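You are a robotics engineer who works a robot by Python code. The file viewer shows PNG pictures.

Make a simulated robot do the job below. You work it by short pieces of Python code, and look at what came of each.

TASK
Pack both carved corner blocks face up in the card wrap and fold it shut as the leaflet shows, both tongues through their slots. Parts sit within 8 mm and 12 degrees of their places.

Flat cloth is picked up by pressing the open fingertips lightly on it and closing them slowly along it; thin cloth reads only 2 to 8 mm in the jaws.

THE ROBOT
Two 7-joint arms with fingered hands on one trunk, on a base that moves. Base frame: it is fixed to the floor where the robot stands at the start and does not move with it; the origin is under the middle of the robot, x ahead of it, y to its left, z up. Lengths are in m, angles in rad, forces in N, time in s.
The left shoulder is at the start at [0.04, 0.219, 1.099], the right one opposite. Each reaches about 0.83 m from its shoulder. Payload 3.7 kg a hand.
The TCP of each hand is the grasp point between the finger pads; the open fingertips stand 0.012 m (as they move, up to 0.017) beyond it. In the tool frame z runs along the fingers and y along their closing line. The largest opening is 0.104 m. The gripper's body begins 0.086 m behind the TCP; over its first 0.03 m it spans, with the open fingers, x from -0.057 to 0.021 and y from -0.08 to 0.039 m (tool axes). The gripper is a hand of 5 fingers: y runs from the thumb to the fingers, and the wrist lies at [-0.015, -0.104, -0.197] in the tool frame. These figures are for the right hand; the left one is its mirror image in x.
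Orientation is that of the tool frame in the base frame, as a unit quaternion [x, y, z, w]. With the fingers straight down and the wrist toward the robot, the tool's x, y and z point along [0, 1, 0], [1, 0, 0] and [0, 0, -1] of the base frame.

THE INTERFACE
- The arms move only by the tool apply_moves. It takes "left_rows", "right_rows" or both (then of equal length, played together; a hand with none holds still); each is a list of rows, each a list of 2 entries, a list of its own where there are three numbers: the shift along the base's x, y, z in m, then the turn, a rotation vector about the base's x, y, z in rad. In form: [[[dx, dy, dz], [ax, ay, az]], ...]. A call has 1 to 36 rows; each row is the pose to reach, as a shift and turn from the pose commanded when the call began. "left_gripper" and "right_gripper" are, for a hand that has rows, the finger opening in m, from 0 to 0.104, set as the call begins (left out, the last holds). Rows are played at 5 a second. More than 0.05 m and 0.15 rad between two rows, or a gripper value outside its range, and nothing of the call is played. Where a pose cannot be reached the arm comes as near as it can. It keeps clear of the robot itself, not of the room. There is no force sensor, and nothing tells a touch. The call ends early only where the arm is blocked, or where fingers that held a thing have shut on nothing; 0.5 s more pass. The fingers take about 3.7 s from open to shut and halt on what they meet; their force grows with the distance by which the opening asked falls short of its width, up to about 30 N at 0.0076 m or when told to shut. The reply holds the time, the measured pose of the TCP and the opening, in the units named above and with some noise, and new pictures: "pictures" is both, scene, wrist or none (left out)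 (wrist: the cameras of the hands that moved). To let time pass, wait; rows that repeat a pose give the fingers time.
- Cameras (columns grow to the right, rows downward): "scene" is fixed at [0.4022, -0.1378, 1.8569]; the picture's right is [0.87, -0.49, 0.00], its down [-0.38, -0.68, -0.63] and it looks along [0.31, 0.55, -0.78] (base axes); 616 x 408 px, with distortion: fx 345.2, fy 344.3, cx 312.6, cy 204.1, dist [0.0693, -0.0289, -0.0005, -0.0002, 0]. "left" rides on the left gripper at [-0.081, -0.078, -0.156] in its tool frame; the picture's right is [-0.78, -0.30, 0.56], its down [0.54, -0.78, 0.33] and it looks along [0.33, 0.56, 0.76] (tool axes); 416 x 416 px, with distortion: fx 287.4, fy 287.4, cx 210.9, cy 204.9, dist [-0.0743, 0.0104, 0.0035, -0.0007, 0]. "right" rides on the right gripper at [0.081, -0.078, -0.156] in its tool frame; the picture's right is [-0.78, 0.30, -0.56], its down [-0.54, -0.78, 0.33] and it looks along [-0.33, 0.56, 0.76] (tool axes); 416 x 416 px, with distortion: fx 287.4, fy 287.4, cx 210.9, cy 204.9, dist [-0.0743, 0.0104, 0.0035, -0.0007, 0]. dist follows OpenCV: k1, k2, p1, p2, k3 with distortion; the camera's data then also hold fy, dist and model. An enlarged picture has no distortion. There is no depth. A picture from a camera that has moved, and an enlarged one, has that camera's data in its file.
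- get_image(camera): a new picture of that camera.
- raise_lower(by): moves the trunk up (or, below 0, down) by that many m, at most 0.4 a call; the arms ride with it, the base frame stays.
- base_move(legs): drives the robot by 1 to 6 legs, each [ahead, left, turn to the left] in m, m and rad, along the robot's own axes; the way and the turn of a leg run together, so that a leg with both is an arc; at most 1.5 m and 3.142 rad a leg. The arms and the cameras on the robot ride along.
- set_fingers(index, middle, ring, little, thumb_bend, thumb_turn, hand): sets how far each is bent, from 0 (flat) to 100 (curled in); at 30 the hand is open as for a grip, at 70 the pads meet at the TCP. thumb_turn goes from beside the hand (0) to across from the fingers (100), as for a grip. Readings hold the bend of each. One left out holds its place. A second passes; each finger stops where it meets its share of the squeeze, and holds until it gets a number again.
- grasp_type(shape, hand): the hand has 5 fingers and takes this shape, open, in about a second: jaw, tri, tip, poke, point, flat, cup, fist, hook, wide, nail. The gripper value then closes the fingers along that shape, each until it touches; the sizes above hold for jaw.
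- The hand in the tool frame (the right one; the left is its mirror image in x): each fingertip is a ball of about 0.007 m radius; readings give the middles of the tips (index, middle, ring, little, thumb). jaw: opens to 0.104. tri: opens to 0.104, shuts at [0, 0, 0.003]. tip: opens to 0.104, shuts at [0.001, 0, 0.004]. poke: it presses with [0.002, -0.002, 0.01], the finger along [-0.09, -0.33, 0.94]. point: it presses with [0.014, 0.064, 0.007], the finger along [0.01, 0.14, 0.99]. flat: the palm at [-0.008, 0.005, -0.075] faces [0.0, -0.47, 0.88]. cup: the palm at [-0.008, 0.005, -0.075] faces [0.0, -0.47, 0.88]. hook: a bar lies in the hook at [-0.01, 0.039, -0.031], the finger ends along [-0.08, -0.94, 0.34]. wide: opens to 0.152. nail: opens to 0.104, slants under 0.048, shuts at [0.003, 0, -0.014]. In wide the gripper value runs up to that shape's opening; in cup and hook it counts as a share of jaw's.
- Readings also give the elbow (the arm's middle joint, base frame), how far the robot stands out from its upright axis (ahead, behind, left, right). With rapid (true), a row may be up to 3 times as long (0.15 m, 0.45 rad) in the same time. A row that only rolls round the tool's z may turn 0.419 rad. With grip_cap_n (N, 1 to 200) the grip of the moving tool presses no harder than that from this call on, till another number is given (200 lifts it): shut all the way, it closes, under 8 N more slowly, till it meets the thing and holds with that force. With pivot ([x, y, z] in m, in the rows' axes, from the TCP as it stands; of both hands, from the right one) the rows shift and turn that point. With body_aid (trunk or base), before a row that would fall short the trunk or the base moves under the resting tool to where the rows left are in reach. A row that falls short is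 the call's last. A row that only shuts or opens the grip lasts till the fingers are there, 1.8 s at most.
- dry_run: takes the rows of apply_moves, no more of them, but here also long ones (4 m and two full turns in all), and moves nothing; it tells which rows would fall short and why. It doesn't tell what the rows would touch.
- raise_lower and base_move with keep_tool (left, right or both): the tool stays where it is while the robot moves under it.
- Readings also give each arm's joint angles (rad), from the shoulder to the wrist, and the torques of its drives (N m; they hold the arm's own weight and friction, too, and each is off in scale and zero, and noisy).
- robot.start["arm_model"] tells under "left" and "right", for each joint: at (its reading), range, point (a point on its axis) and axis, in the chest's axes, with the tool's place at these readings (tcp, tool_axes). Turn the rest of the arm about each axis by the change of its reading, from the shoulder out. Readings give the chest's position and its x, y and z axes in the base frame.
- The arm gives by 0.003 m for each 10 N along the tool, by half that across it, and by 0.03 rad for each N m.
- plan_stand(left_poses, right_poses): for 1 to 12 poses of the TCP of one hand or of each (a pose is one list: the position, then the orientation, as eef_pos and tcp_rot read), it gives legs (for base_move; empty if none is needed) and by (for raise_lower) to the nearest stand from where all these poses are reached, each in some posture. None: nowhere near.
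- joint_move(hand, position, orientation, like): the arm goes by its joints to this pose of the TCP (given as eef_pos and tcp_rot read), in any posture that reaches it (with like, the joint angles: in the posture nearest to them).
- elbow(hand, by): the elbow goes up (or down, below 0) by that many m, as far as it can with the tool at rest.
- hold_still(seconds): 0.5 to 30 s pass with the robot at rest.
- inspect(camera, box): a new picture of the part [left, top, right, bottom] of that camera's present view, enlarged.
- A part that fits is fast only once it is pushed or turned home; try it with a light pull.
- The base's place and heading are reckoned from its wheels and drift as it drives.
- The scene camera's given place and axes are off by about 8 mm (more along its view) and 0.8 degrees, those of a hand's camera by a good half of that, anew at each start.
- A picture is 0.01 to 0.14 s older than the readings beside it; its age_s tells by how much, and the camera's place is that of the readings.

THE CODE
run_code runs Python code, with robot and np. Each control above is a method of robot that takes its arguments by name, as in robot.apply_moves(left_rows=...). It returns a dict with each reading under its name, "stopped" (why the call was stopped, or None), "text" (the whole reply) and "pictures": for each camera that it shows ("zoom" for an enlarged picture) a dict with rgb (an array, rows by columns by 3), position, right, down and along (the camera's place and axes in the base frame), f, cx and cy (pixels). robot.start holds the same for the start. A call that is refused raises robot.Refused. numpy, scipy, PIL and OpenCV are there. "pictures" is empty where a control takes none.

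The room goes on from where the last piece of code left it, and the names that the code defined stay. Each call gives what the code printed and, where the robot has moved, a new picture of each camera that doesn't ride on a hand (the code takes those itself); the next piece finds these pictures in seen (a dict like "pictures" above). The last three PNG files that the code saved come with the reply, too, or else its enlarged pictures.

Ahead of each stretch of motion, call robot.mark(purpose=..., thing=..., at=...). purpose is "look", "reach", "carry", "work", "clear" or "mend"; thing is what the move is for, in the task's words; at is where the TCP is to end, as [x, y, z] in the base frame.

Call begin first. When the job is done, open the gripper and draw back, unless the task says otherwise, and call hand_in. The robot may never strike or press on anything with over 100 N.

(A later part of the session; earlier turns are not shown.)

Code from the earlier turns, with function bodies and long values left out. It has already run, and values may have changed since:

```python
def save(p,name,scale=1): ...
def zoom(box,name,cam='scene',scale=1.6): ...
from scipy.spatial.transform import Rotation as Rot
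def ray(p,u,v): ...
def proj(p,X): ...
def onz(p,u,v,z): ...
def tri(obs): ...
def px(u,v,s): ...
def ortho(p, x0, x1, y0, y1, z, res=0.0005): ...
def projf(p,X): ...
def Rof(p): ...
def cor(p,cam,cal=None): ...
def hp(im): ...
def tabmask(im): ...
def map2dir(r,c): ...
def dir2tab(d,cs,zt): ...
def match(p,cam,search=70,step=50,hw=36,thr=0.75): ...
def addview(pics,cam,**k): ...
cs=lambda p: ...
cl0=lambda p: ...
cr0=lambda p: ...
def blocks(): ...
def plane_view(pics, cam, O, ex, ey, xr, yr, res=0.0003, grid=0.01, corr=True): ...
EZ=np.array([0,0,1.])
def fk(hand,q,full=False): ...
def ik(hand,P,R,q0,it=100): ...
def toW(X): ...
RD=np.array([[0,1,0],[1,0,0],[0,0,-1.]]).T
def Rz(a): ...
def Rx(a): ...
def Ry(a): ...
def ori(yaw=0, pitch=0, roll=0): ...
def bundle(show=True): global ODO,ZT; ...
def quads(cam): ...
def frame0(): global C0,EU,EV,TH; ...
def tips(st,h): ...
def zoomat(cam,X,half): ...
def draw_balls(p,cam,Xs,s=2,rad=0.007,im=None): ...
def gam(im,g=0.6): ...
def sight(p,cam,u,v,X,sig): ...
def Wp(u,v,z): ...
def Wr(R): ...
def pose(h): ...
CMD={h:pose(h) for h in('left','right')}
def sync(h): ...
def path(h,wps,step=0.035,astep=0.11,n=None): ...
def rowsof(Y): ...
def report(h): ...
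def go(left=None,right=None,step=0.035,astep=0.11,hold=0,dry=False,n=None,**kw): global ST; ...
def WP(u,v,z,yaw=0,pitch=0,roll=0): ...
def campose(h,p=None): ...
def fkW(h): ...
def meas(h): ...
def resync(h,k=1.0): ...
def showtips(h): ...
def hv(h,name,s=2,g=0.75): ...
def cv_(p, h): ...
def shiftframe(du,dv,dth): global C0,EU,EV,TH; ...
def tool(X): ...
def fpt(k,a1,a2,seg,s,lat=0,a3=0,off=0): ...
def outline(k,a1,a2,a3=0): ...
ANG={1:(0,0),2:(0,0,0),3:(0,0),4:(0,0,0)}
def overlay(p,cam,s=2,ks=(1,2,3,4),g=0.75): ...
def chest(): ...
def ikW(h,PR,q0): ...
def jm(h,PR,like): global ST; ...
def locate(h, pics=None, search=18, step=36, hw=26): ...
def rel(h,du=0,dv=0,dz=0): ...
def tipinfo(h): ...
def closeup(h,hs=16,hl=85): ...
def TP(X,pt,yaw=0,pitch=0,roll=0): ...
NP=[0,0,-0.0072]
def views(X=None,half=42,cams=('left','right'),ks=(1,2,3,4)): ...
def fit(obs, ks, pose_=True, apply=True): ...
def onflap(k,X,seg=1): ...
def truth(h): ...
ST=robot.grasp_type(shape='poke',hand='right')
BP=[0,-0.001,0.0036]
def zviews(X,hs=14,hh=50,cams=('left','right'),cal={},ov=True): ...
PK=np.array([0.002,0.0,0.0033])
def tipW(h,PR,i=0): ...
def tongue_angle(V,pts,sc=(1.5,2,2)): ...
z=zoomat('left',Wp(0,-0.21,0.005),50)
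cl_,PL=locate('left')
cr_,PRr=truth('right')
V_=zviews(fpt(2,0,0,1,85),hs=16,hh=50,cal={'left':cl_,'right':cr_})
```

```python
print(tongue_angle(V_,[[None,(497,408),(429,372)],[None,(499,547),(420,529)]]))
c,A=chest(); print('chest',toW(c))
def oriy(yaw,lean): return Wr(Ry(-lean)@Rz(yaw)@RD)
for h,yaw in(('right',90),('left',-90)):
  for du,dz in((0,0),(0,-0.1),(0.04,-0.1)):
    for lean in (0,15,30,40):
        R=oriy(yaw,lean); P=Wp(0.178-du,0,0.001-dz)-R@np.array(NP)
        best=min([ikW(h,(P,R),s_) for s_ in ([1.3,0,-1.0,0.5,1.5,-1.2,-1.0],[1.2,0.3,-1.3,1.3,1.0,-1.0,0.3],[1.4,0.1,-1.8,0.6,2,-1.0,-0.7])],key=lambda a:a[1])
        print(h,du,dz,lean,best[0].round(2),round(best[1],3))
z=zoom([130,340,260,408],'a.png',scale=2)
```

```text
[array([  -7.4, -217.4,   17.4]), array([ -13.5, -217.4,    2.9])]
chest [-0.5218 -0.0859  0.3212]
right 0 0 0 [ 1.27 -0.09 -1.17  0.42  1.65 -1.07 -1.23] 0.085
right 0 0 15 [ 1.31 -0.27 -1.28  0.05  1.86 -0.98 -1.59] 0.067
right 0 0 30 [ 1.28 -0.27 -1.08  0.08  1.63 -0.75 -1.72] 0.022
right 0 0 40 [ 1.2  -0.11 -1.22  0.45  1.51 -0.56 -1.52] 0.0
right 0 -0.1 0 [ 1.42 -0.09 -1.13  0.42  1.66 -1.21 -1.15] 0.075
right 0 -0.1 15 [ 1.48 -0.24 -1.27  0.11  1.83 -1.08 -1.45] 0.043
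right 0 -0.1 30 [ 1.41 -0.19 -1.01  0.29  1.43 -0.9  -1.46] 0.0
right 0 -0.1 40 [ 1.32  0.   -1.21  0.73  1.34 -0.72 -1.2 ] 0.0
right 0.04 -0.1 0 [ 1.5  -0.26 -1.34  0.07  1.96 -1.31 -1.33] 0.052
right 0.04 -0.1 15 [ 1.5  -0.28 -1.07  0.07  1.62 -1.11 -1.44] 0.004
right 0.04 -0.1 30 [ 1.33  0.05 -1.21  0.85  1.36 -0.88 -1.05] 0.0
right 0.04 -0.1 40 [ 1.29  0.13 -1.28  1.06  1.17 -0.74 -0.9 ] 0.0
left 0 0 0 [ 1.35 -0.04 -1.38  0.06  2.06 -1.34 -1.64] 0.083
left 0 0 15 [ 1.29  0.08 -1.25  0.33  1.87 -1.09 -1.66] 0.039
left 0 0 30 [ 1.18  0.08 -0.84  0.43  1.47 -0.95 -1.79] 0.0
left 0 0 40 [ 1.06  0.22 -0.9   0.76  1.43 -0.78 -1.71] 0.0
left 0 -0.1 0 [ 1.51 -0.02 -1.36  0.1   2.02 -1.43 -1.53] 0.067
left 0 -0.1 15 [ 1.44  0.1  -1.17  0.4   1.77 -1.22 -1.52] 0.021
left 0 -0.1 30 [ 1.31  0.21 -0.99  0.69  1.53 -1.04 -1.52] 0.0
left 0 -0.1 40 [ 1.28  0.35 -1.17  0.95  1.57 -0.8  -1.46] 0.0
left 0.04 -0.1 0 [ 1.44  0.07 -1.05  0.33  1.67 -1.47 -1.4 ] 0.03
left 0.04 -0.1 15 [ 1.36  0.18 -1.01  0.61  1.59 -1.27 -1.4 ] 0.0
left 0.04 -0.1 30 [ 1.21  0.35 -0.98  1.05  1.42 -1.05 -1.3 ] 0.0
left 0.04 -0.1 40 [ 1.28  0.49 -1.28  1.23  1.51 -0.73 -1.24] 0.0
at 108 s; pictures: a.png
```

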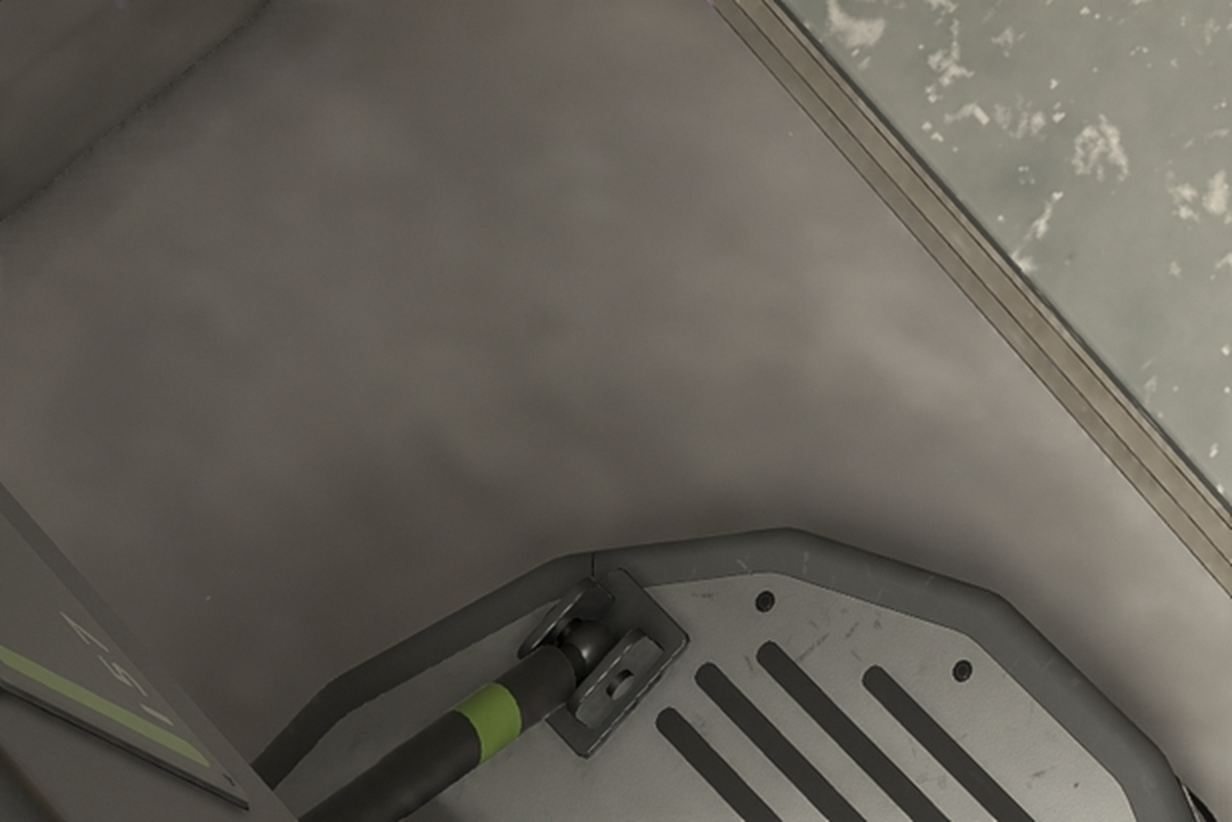

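```python
ANG[2]=(8,0,90)
NC=np.array([0.0055,0,-0.0066])   # low corner of the right nails
def TY(X,pt,yaw,lean):
    R=oriy(yaw,lean); return (Wp(*X)-R@np.array(pt),R)
def dry(left=None,right=None):
    W={h:w for h,w in(('left',left),('right',right)) if w is not None}
    a={h+'_rows':rowsof([np.concatenate([P-CMD[h][0],Rot.from_matrix(R@CMD[h][1].T).as_rotvec()]) for P,R in w]) for h,w in W.items()}
    print(robot.dry_run(**a)['text'].split('\nleft fingertips')[0].split('\nright fingertips')[0])
wr=[TY([0.08,-0.16,0.08],NC,45,25),TY([0.178,0,0.04],NC,90,42),TY([0.178,0,0.0],NC,90,42),TY(fpt(4,32,8,2,4),NC,90,50)]
wl=[WP(-0.04,-0.09,0.08,0,0,-25),WP(-0.132,0,0.04),WP(-0.132,0,0.04),WP(-0.132,0,0.04)]
dry(left=wl,right=wr)
dry(left=[WP(-0.04,-0.09,0.08,0,0,-25),WP(-0.132,0,0.04),WP(-0.132,0,-0.007)]+[TP(fpt(3,a,0,1,39),NP,0,-a,0) for a in (10,20,25,30,35,40)])
dry(left=[WP(-0.04,-0.09,0.08,0,0,-25)]+[WP(-0.13,0.2,0.08,0,0,-25)]*8,right=[WP(-0.04,-0.22,0.08,0,0,30),WP(-0.132,0,0.04),WP(-0.132,0,-0.007)]+[TP(fpt(3,a,0,1,39),NP,0,-a,0) for a in (10,20,25,30,35,40)])
```

```text
every row is in reach
every row is in reach
every row is in reach
at 108 s; pictures: scene
```

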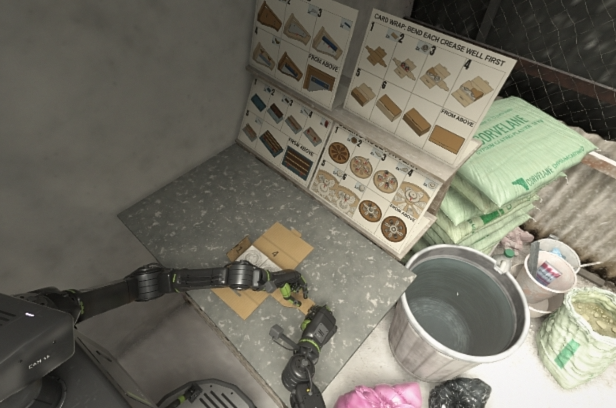

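```python
robot.mark(purpose='reach',thing='flap 4 of the card wrap',at=Wp(0.178,0,0).tolist())
ST=robot.grasp_type(shape='nail',hand='right')
wr=[TP([0.0,-0.235,0.065],PK,5,18,32),TY([0.10,-0.17,0.085],NC,48,28),TY([0.17,-0.03,0.06],NC,86,41),TY([0.178,0,0.02],NC,90,42)]
wl=[TP([0,-0.172,0.05],BP,0,0,-35),WP(-0.05,-0.09,0.085,0,0,-25),WP(-0.125,0,0.06,0,0,-4)]
r=go(left=wl,right=wr,right_gripper=0.045,step=0.03); tipinfo('right')
cl_,PL=truth('left');cr_,PRr=truth('right')
print(toW(PRr[0]+PRr[1]@NC))
V_=views((0.05,0,0.03),half=50)
```

```text
left W [-125.2    3.4   60.6] err [-1.3  3.2  0.6] aerr 0.3 w 0.016 q [ 0.81  0.55 -1.03  2.3   0.47 -1.81  1.24] elbow [-0.28  0.29  0.14]
right W [188.2   3.5  19.2] err [0.4 3.8 0.4] aerr 0.4 w 0.0445 q [ 1.55 -0.16 -2.53  0.57  0.23  0.3   1.07] elbow [-0.17 -0.23  0.3 ]
right tq [19.65, -0.72, 3.07, -5.04, 0.26, -0.4, 0.02] idx [0.0013, 0.0299, -0.0135] th [0.0009, -0.0301, -0.0152] w 0.0445
left 238 true TCP [-126.2    2.3   58.8]
right 197 true TCP [189.1   1.5  16.9]
[0.1804 0.0022 0.0189]
at 114 s; pictures: scene, a.png, b.png, c.png
```

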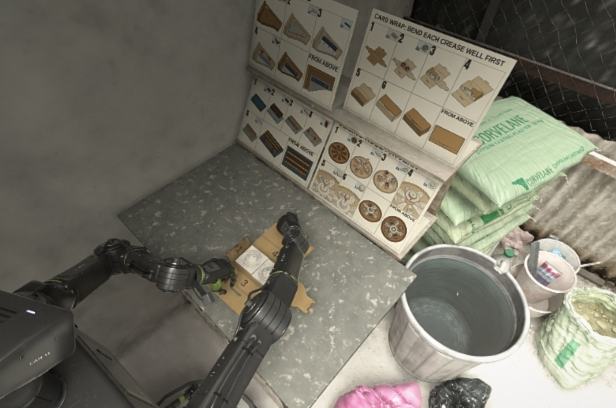

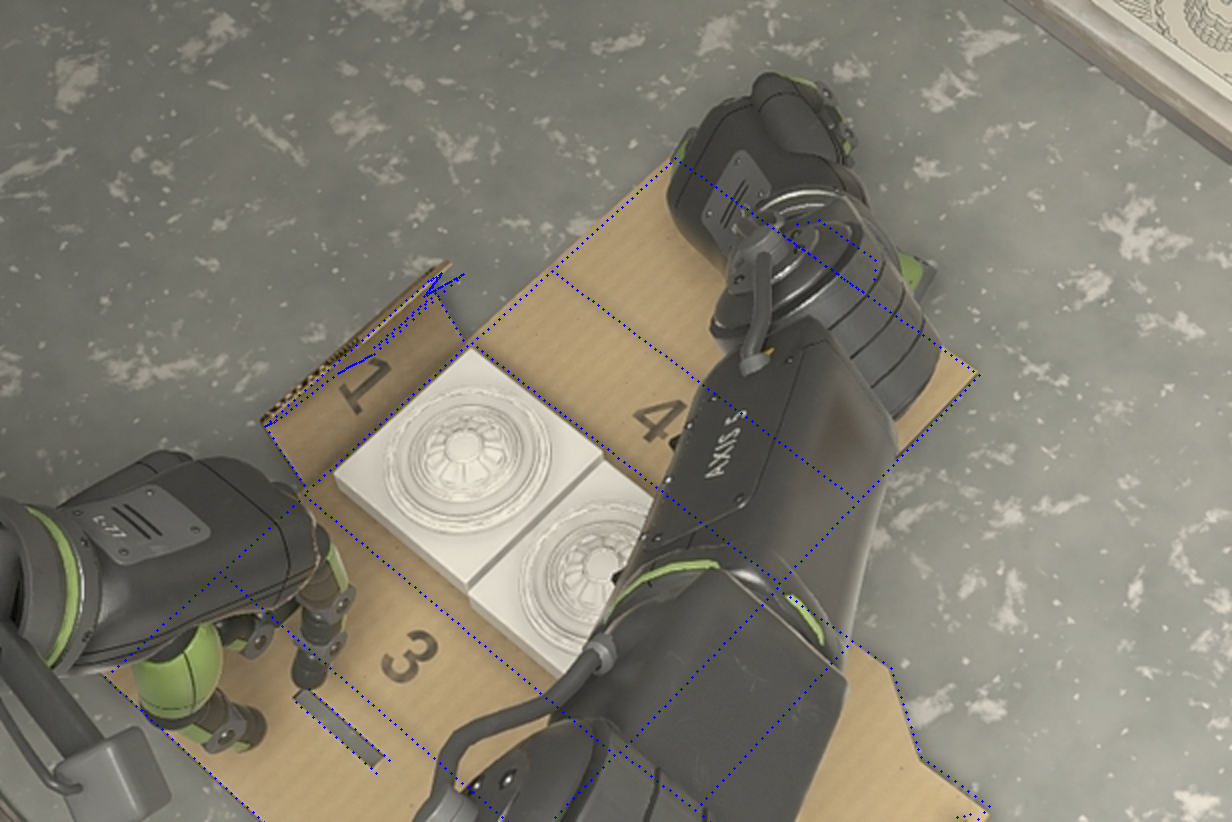

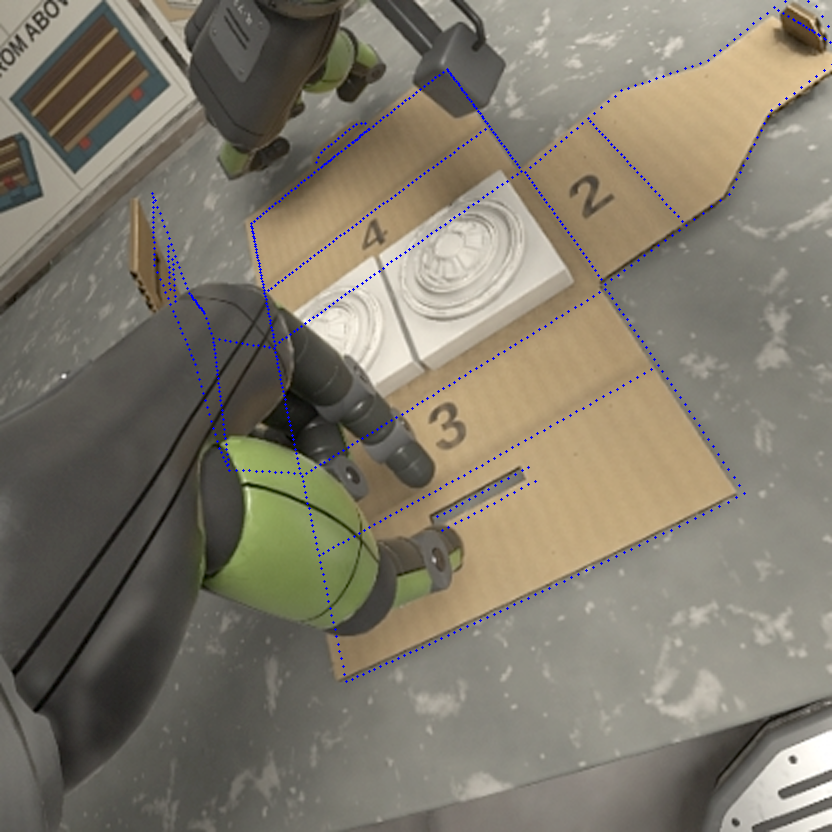

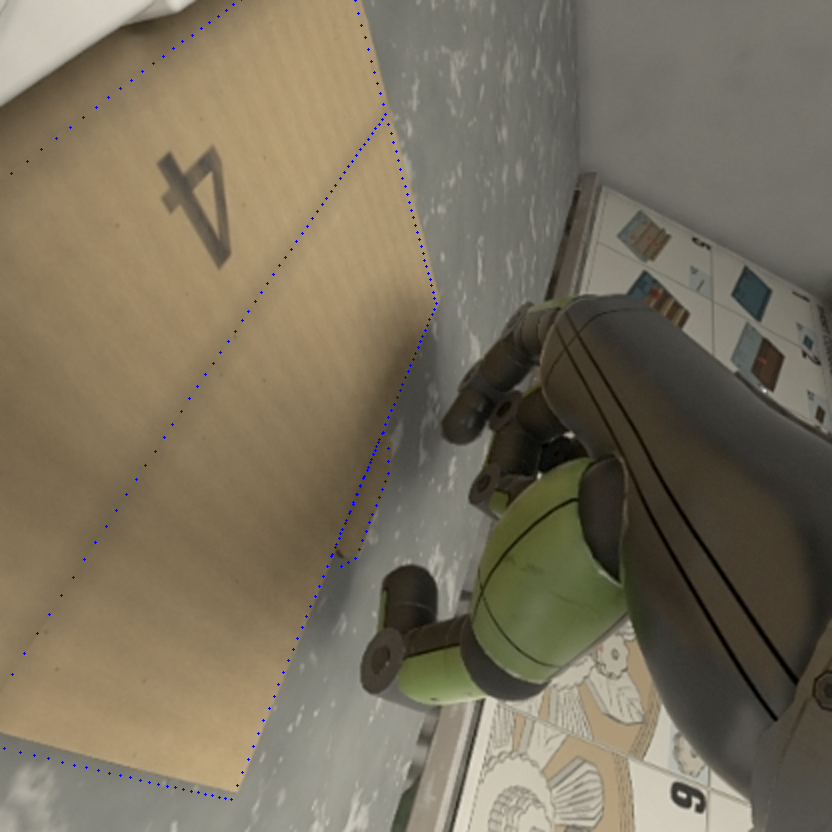

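```python
qs=cor(V_['scene'],'scene');ql_=cor(V_['left'],'left',cl_);qr_=cor(V_['right'],'right',cr_)
fit([(qs,2,977,373,4,1,78.2,-88.4,1),(qs,2,303,494,1,0,0,45.4,1),(ql_,2,738,491,3,1,59.4,88.4,1),(ql_,2,340,679,3,1,59.4,-88.4,1),(ql_,2,601,281,2,0,0,-45.4,1),(ql_,2,249,221,4,1,78.2,88.4,1),(qr_,2,237,792,4,1,78.2,-88.4,1),(qr_,2,436,301,4,1,78.2,88.4,1),
(ql_,2,135,200,1,1,111,-23.2,0),(ql_,2,132,268,1,1,111,23.2,0),(qs,2,262,420,1,1,0,45.4,0),(qs,2,448,260,1,1,111,-23.2,0)],[1])
NC=np.array([0.0065,0,-0.0066])
r=go(right=[TY([0.1772,0,0.003],NC,90,42)],step=0.006); tipinfo('right')
cr_,PRr=truth('right');print(toW(PRr[0]+PRr[1]@NC),tipW('right',PRr),tipW('right',PRr,4))
V_=zviews((0.178,0,0.005),hs=20,hh=70,cal={'left':cl_,'right':cr_})
```

```text
shift [-0.05  0.64 -0.05] {1: [60.6, 60.6]} res mm [0.4 2.5 0.2 0.4 0.7 1.5 1.  0.5 0.9 1.2 1.6 0.6]
frame [0.5228 0.4091 0.8385] 19.421533829886478
right W [186.6  -3.9   4.3] err [ 1.4 -3.6  1.9] aerr 0.6 w 0.0445 q [ 1.51 -0.12 -2.43  0.59  0.09  0.27  1.1 ] elbow [-0.17 -0.24  0.29]
right tq [18.97, -1.68, 3.24, -5.01, 0.18, -0.35, 0.1] idx [0.0013, 0.0299, -0.0135] th [0.0009, -0.0301, -0.0152] w 0.0445
right 152 true TCP [186.3  -5.3   2.3]
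[ 0.1771 -0.0048  0.0035] [176.6  25.1  12.2] [175.4 -34.9  13.6]
at 116 s; pictures: scene, a.png, b.png, c.png
```

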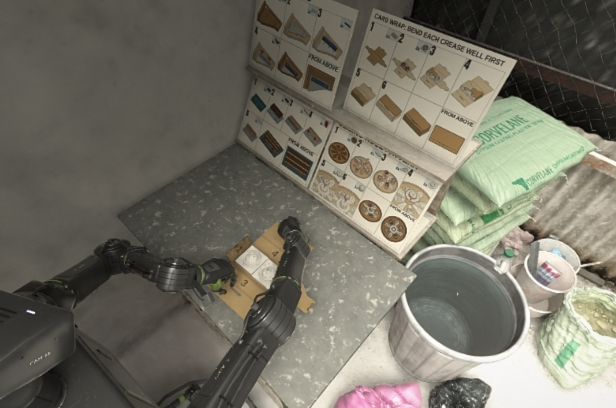

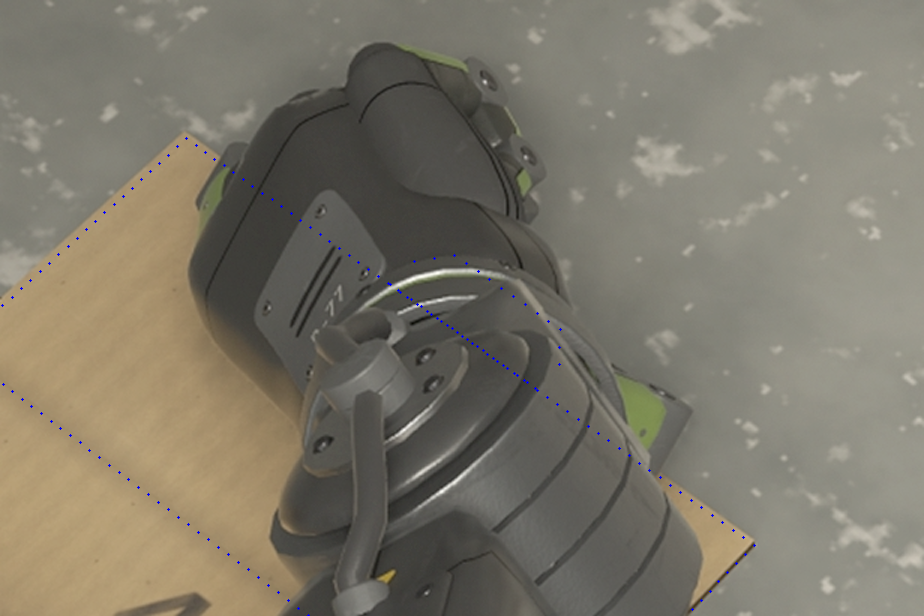

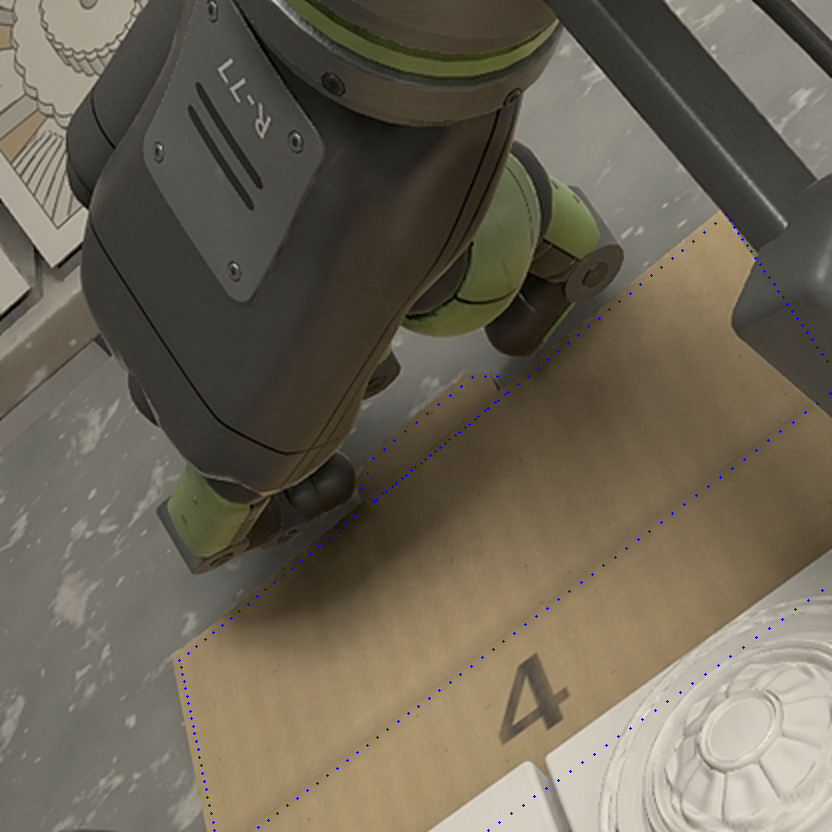

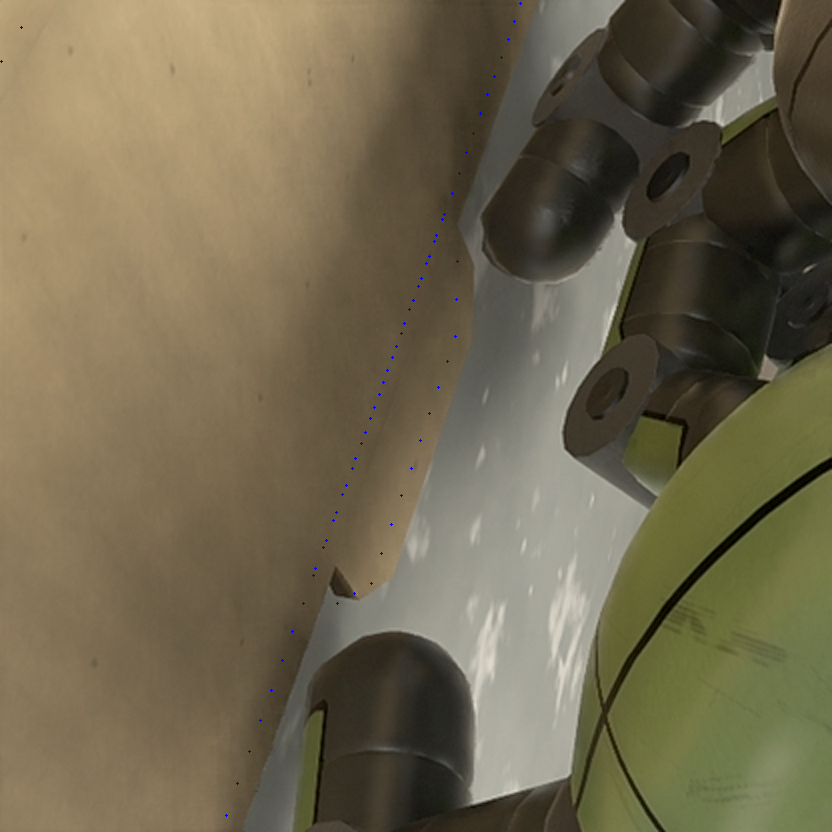

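```python
r=go(right=[TY([0.1782,0,0.0035],NC,90,42)],step=0.006)
cr_,PRr=truth('right');e_=toW(PRr[0]+PRr[1]@NC);print(e_)
assert abs(e_[1])<0.003 and 0.176<e_[0]<0.181
r=go(right=[rel('right',0.178-e_[0],-0.5*e_[1],-0.0018-e_[2])],step=0.003); tipinfo('right')
cr_,PRr=locate('right');e_=toW(PRr[0]+PRr[1]@NC);print(e_,tipW('right',PRr),tipW('right',PRr,4))
if e_[2]<0.0012:
    r=go(right=[CMD['right']],right_gripper=0.028,grip_cap_n=7); tipinfo('right')
cr_,PRr=locate('right')
V_=zviews((0.178,0,0.005),hs=20,hh=60,cal={'left':cl_,'right':cr_})
```

```text
right W [186.8   2.1   3.9] err [-1.4  1.8  1. ] aerr 0.6 w 0.0445 q [ 1.51 -0.14 -2.44  0.56  0.09  0.28  1.11] elbow [-0.17 -0.24  0.29]
right 113 true TCP [186.5   0.2   2.9]
[0.1773 0.0008 0.0038]
right W [186.6   1.   -0.1] err [-0.8  0.4  2.3] aerr 0.6 w 0.0448 q [ 1.47 -0.13 -2.33  0.53 -0.12  0.3   1.21] elbow [-0.17 -0.24  0.27]
right tq [17.19, -1.62, 3.09, -3.76, 0.04, -0.18, 0.06] idx [0.0008, 0.0301, -0.0141] th [0.0, -0.0298, -0.0153] w 0.0448
right 141 true TCP [187.5  -1.4  -1.8]
[ 0.1783 -0.0013 -0.0012] [177.8  28.8   8.3] [177.2 -31.1   9.6]
right W [186.7   1.4  -0.1] err [-0.8  0.8  2.3] aerr 0.6 w 0.0373 q [ 1.46 -0.13 -2.33  0.53 -0.12  0.3   1.21] elbow [-0.17 -0.24  0.28]
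right tq [17.28, -1.37, 2.73, -3.12, 0.09, -0.06, 0.1] idx [0.0006, 0.0256, -0.0131] th [0.0007, -0.027, -0.0155] w 0.0373
right 136 true TCP [187.7  -1.   -1.8]
at 119 s; pictures: scene, a.png, b.png, c.png
```

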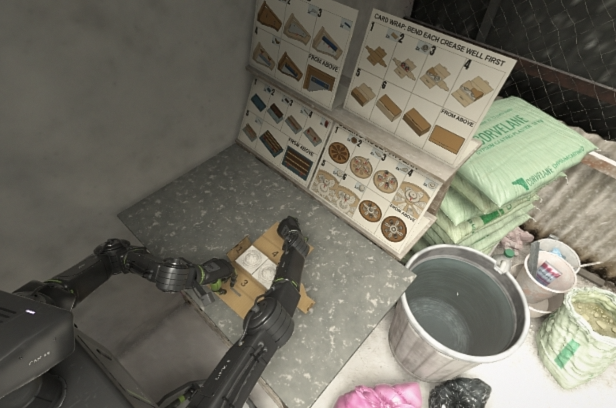

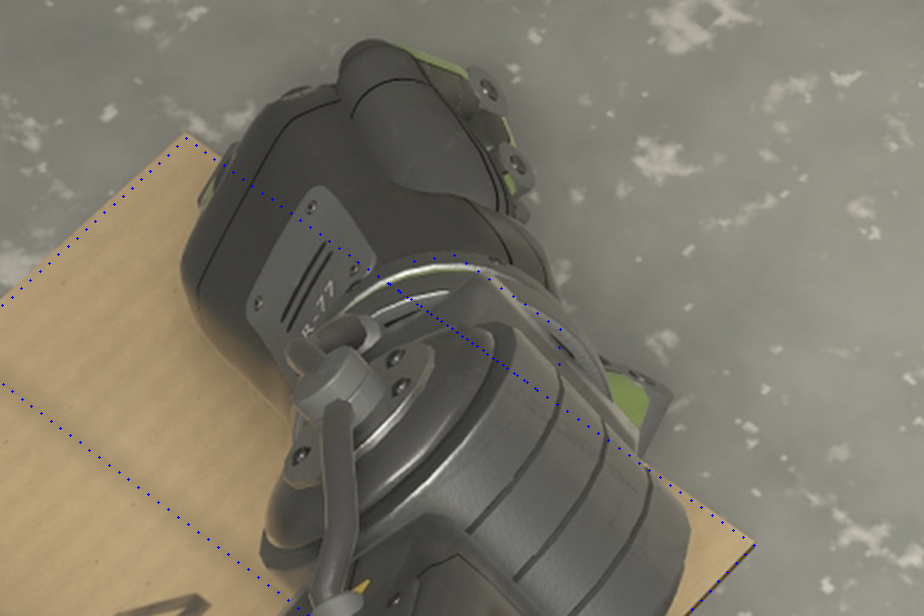

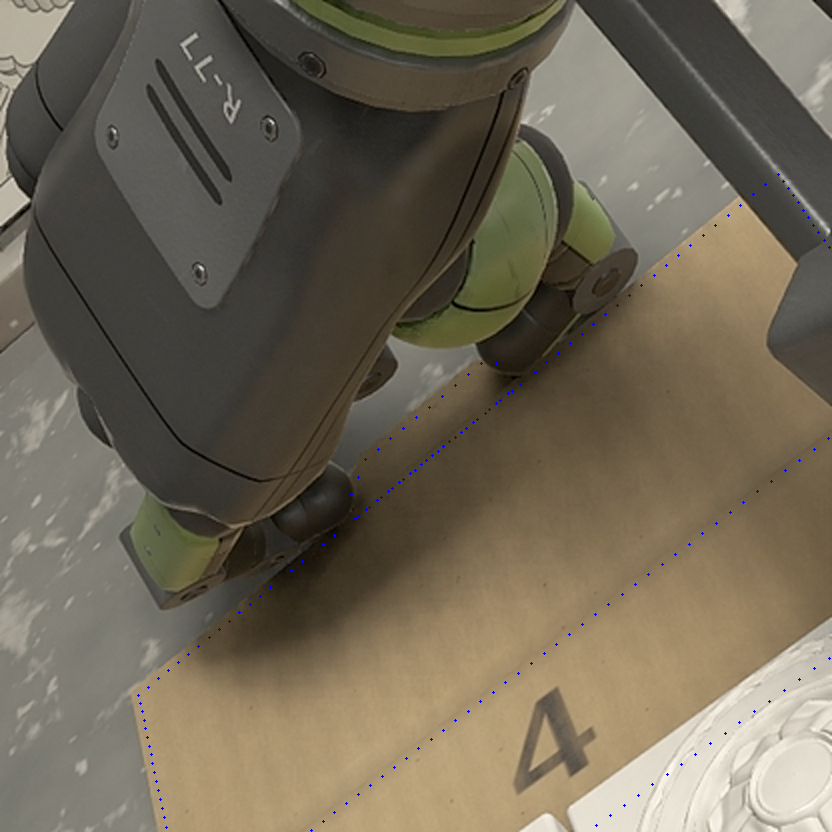

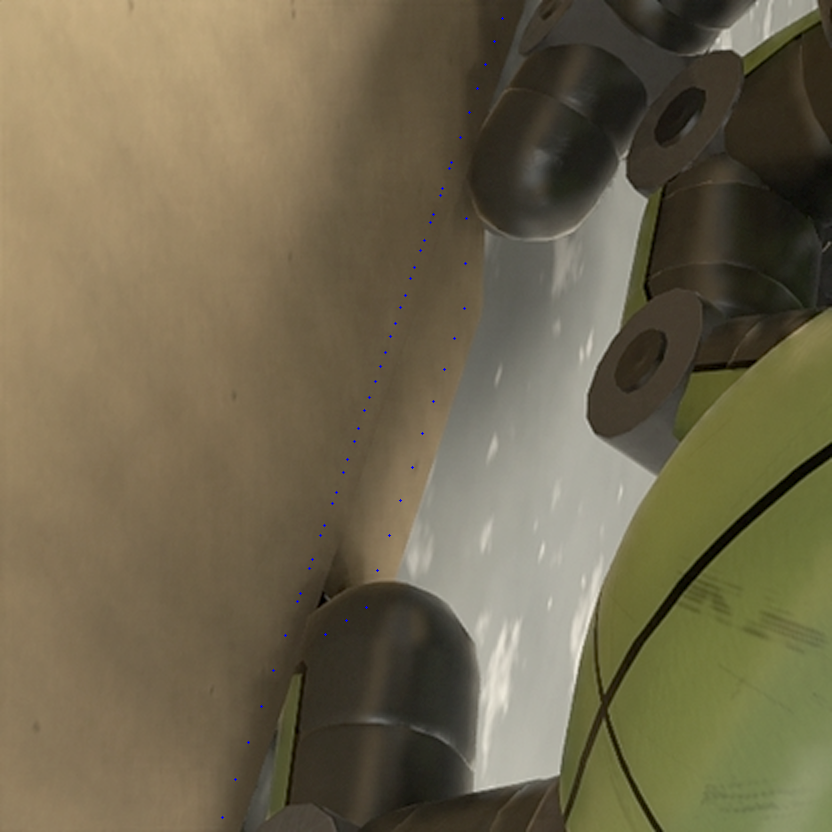

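```python
CMD['right']=(0.7*PRr[0]+0.3*pose('right')[0]-0.001*EZ,CMD['right'][1])
robot.mark(purpose='work',thing='flap 4 of the card wrap',at=Wp(*fpt(4,38,10,2,4)).tolist())
wr=[TY(fpt(4,a1,a2,2,3.8,-0.5),NC,90,le) for a1,a2,le in ((4,3,44),(12,6,49),(25,9,56),(38,11,62))]
r=go(right=wr,step=0.009,hold=6); tipinfo('right')
cr_,PRr=truth('right')
ANG[4]=(38,11,0)
V_=views((0.05,0,0.03),half=50)
```

```text
STOPPED stopped in row 9 (right hand): the held thing left the tool; the commanded pose is now the measured one
right W [167.7  -0.4  66.1] err [ 18.3   6.6 -29.3] aerr 7.3 w 0.0281 q [ 1.69  0.03 -2.32  1.08 -0.16 -0.14  1.15] elbow [-0.16 -0.29  0.35]
right tq [18.01, -0.61, 5.21, -4.29, -0.04, -0.59, 0.04] idx [0.0032, 0.0209, -0.0141] th [0.0026, -0.0222, -0.0153] w 0.0281
right 406 true TCP [169.   -2.4  64.3]
at 121 s; pictures: scene, a.png, b.png, c.png
```

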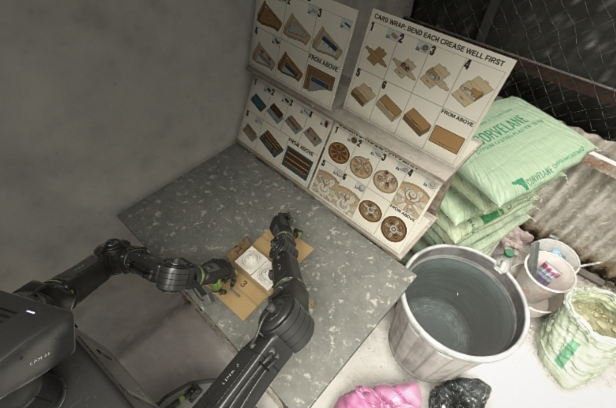

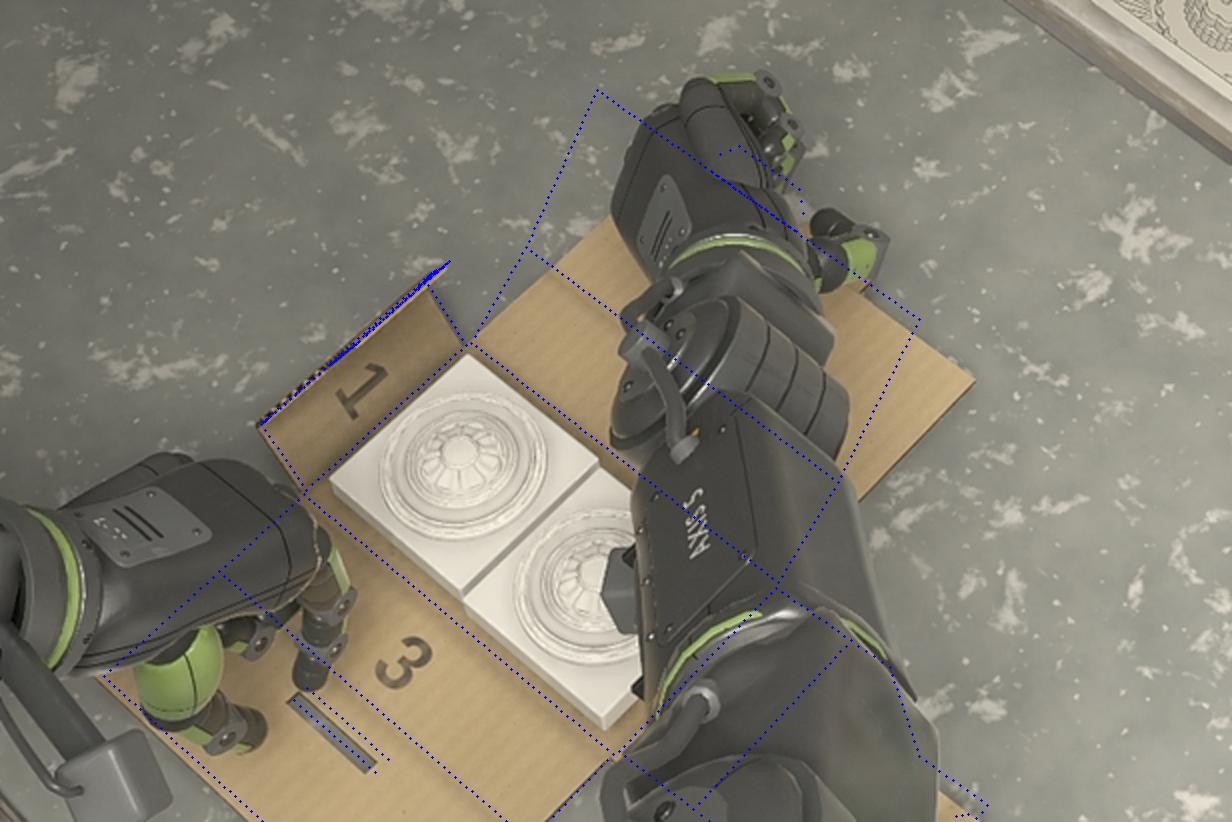

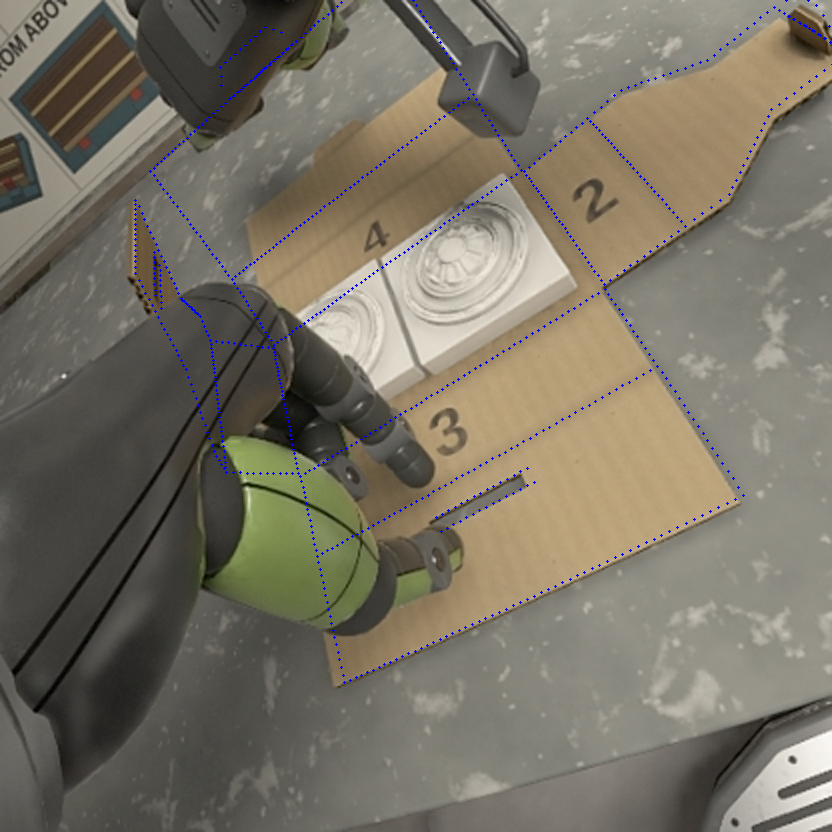

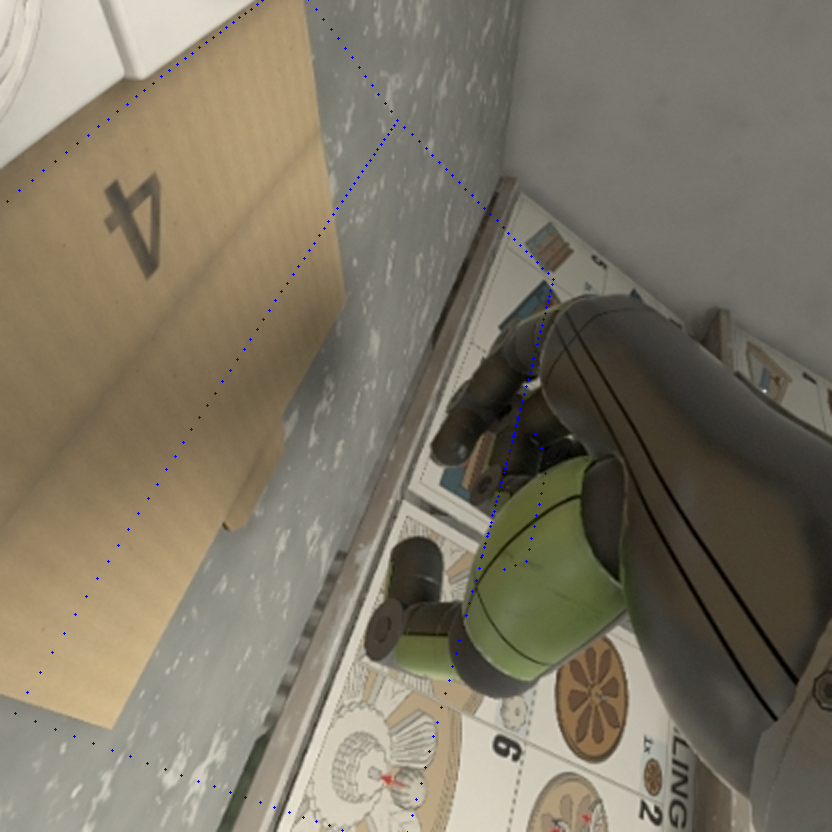

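```python
qs=cor(V_['scene'],'scene');cl_,PL=locate('left');ql_=cor(V_['left'],'left',cl_);qr_=cor(V_['right'],'right',cr_)
ANG[4]=(1,0,0)
fit([(qs,2,975,379,4,1,78.2,-88.4,1),(qs,2,298,499,1,0,0,45.4,1),(ql_,2,741,501,3,1,59.4,88.4,1),(ql_,2,336,687,3,1,59.4,-88.4,1),(ql_,2,604,288,2,0,0,-45.4,1),(ql_,2,247,219,4,1,78.2,88.4,1),(qr_,2,112,729,4,1,78.2,-88.4,1),(qr_,2,345,300,4,1,78.2,88.4,1),(qr_,2,319,131,4,1,0,88.4,1)],[4])
print(fpt(4,*ANG[4][:2],1,78.2))
V_=zviews((0.178,0,0.005),hs=25,hh=36,cal={'left':cl_,'right':cr_})
```

```text
left 292 true TCP [-126.4    0.9   58.6]
shift [-3.7  -0.49 -0.44] {4: [0.7, 0.4, 0.0]} res mm [0.5 2.3 0.8 1.3 0.5 1.2 0.4 0.6 0.4]
frame [0.5195 0.4074 0.8385] 18.983754031346837
[0.174  0.     0.0034]
at 121 s; pictures: a.png, b.png, c.png
```

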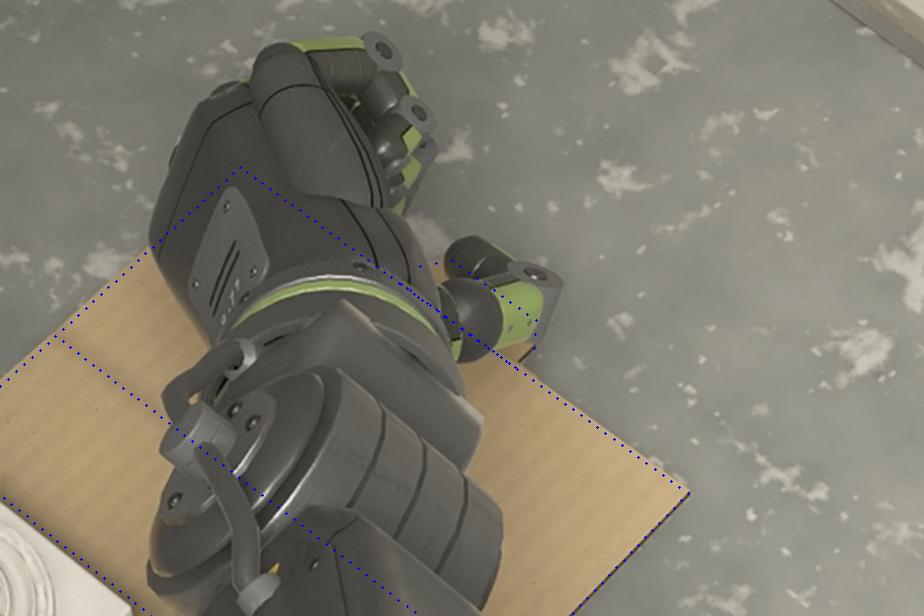

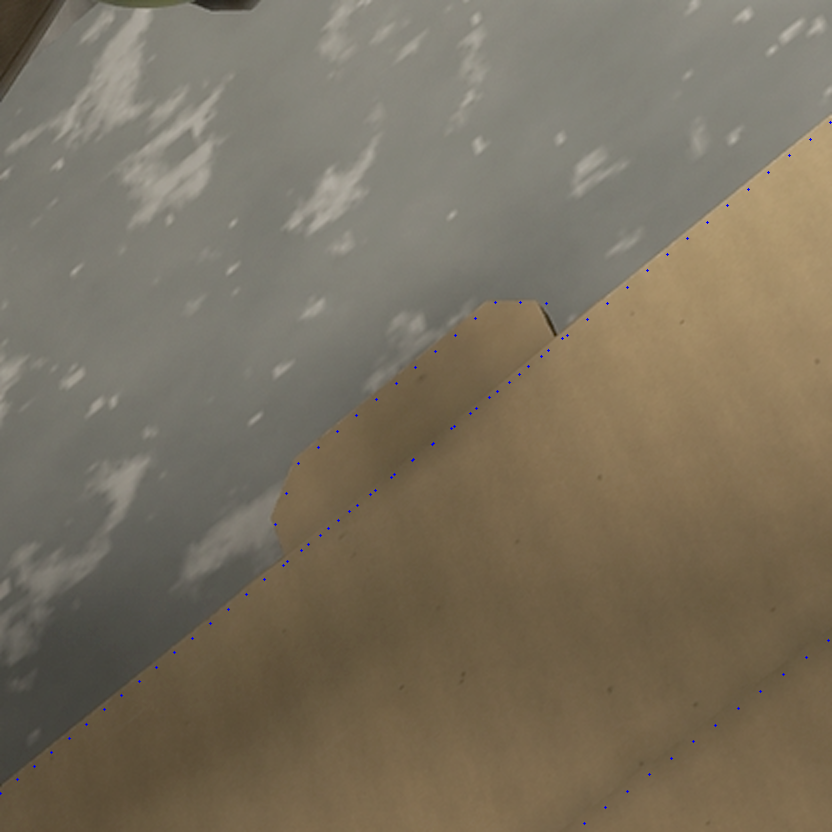

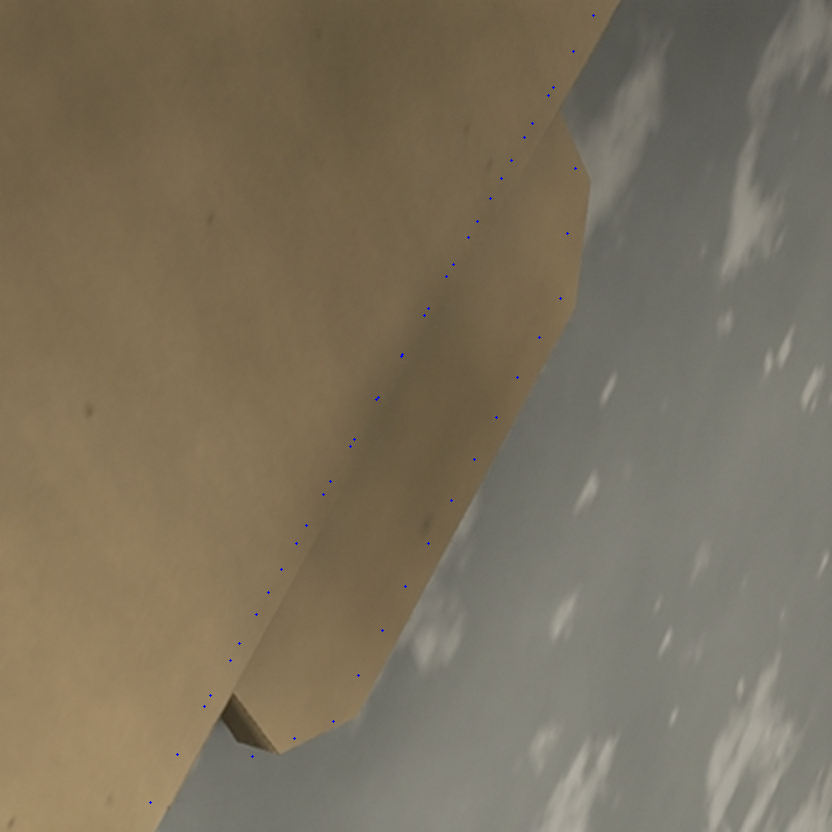

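```python
PKl=np.array([-0.002,0.001,0.0035]); PK=np.array([0.002,0.001,0.0035])
robot.mark(purpose='mend',thing='flap 4 of the card wrap',at=Wp(0.178,0,0).tolist())
wl=[TP([-0.12,0.07,0.11],PKl,0,5,-15),TP([-0.03,0.15,0.13],PKl,0,12,-28),TP([0.11,0.14,0.08],PKl,0,18,-38),TP([0.16,0.108,0.016],PKl,0,18,-42)]
wr=[TY([0.176,0,0.02],NC,90,43),TY([0.1785,0,0.0045],NC,90,42)]
d=go(left=wl,right=wr,dry=True)
q=np.array(ST['left_joint angles']);c,A=chest()
for w_ in wl:
    q,e=ikW('left',w_,q); pts=fk('left',q,True)[2]; print(q.round(2),round(e,3),toW(c+A@pts[3]).round(2),toW(c+A@pts[5]).round(2))
if 'every row' in d['text']:
    ST=robot.grasp_type(shape='poke',hand='left')
    r=go(left=wl,right=wr,right_gripper=0.045,step=0.03); tipinfo('right');tipinfo('left')
    cl_,PL=truth('left');cr_,PRr=truth('right');print(toW(PRr[0]+PRr[1]@NC),tipW('left',PL))
    V_=views((0.08,0.03,0.03),half=50)
```

```text
14 rows every row is in reach
left fingertips at the last pose, as now bent (base frame): [[0.648, 0.569, 0.856], [0.604, 0.592, 0.882], [0.594, 0.606, 0.876], [0.587, 0.617, 0.873], [0.621, 0.555, 0.85]]
right fingertips at the last pose, as now bent (base frame): [[0.679, 0.485, 0.852], [0.674, 0.458, 0.885], [0.681, 0.457, 0.903], [0.686, 0.457, 0.915], [0.693, 0.445, 0.854]]
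[ 0.89  1.03 -0.96  2.45  0.73 -1.37  1.34] 0.0 [-0.35  0.4   0.22] [-0.24  0.14  0.29]
[ 0.79  1.24 -0.84  2.12  0.96 -0.8   1.12] 0.0 [-0.4   0.43  0.25] [-0.17  0.25  0.28]
[ 0.84  0.85 -0.88  1.54  1.01 -0.54  0.88] 0.0 [-0.32  0.37  0.18] [-0.05  0.25  0.19]
[ 0.86  0.62 -0.94  1.17  1.22 -0.37  0.59] 0.0 [-0.28  0.31  0.16] [-0.    0.23  0.12]
left W [160.3 111.5  17.2] err [2.2 0.8 0.3] aerr 0.5 w 0.0 q [ 0.76  0.53 -0.68  1.17  1.13 -0.5   0.47] elbow [-0.29  0.29  0.13]
right W [189.2   0.2   5.5] err [1.3 0.6 1.6] aerr 0.3 w 0.0446 q [ 1.48 -0.08 -2.22  0.63 -0.41  0.25  1.39] elbow [-0.16 -0.26  0.28]
right tq [18.95, -1.85, 4.51, -3.76, 0.12, -0.66, 0.02] idx [0.001, 0.0299, -0.0136] th [0.0015, -0.0294, -0.0151] w 0.0446
left tq [11.93, 4.08, 6.03, 4.01, 0.2, 1.16, 0.04] idx [-0.0014, 0.001, 0.0035] th [-0.0061, -0.0029, -0.0414] w 0.0
left 86 true TCP [160.6 110.9  15.3]
right 42 true TCP [188.6  -1.    2.6]
[ 0.1795 -0.0006  0.004 ] [162.6 108.   14.5]
at 127 s; pictures: scene, a.png, b.png, c.png
```

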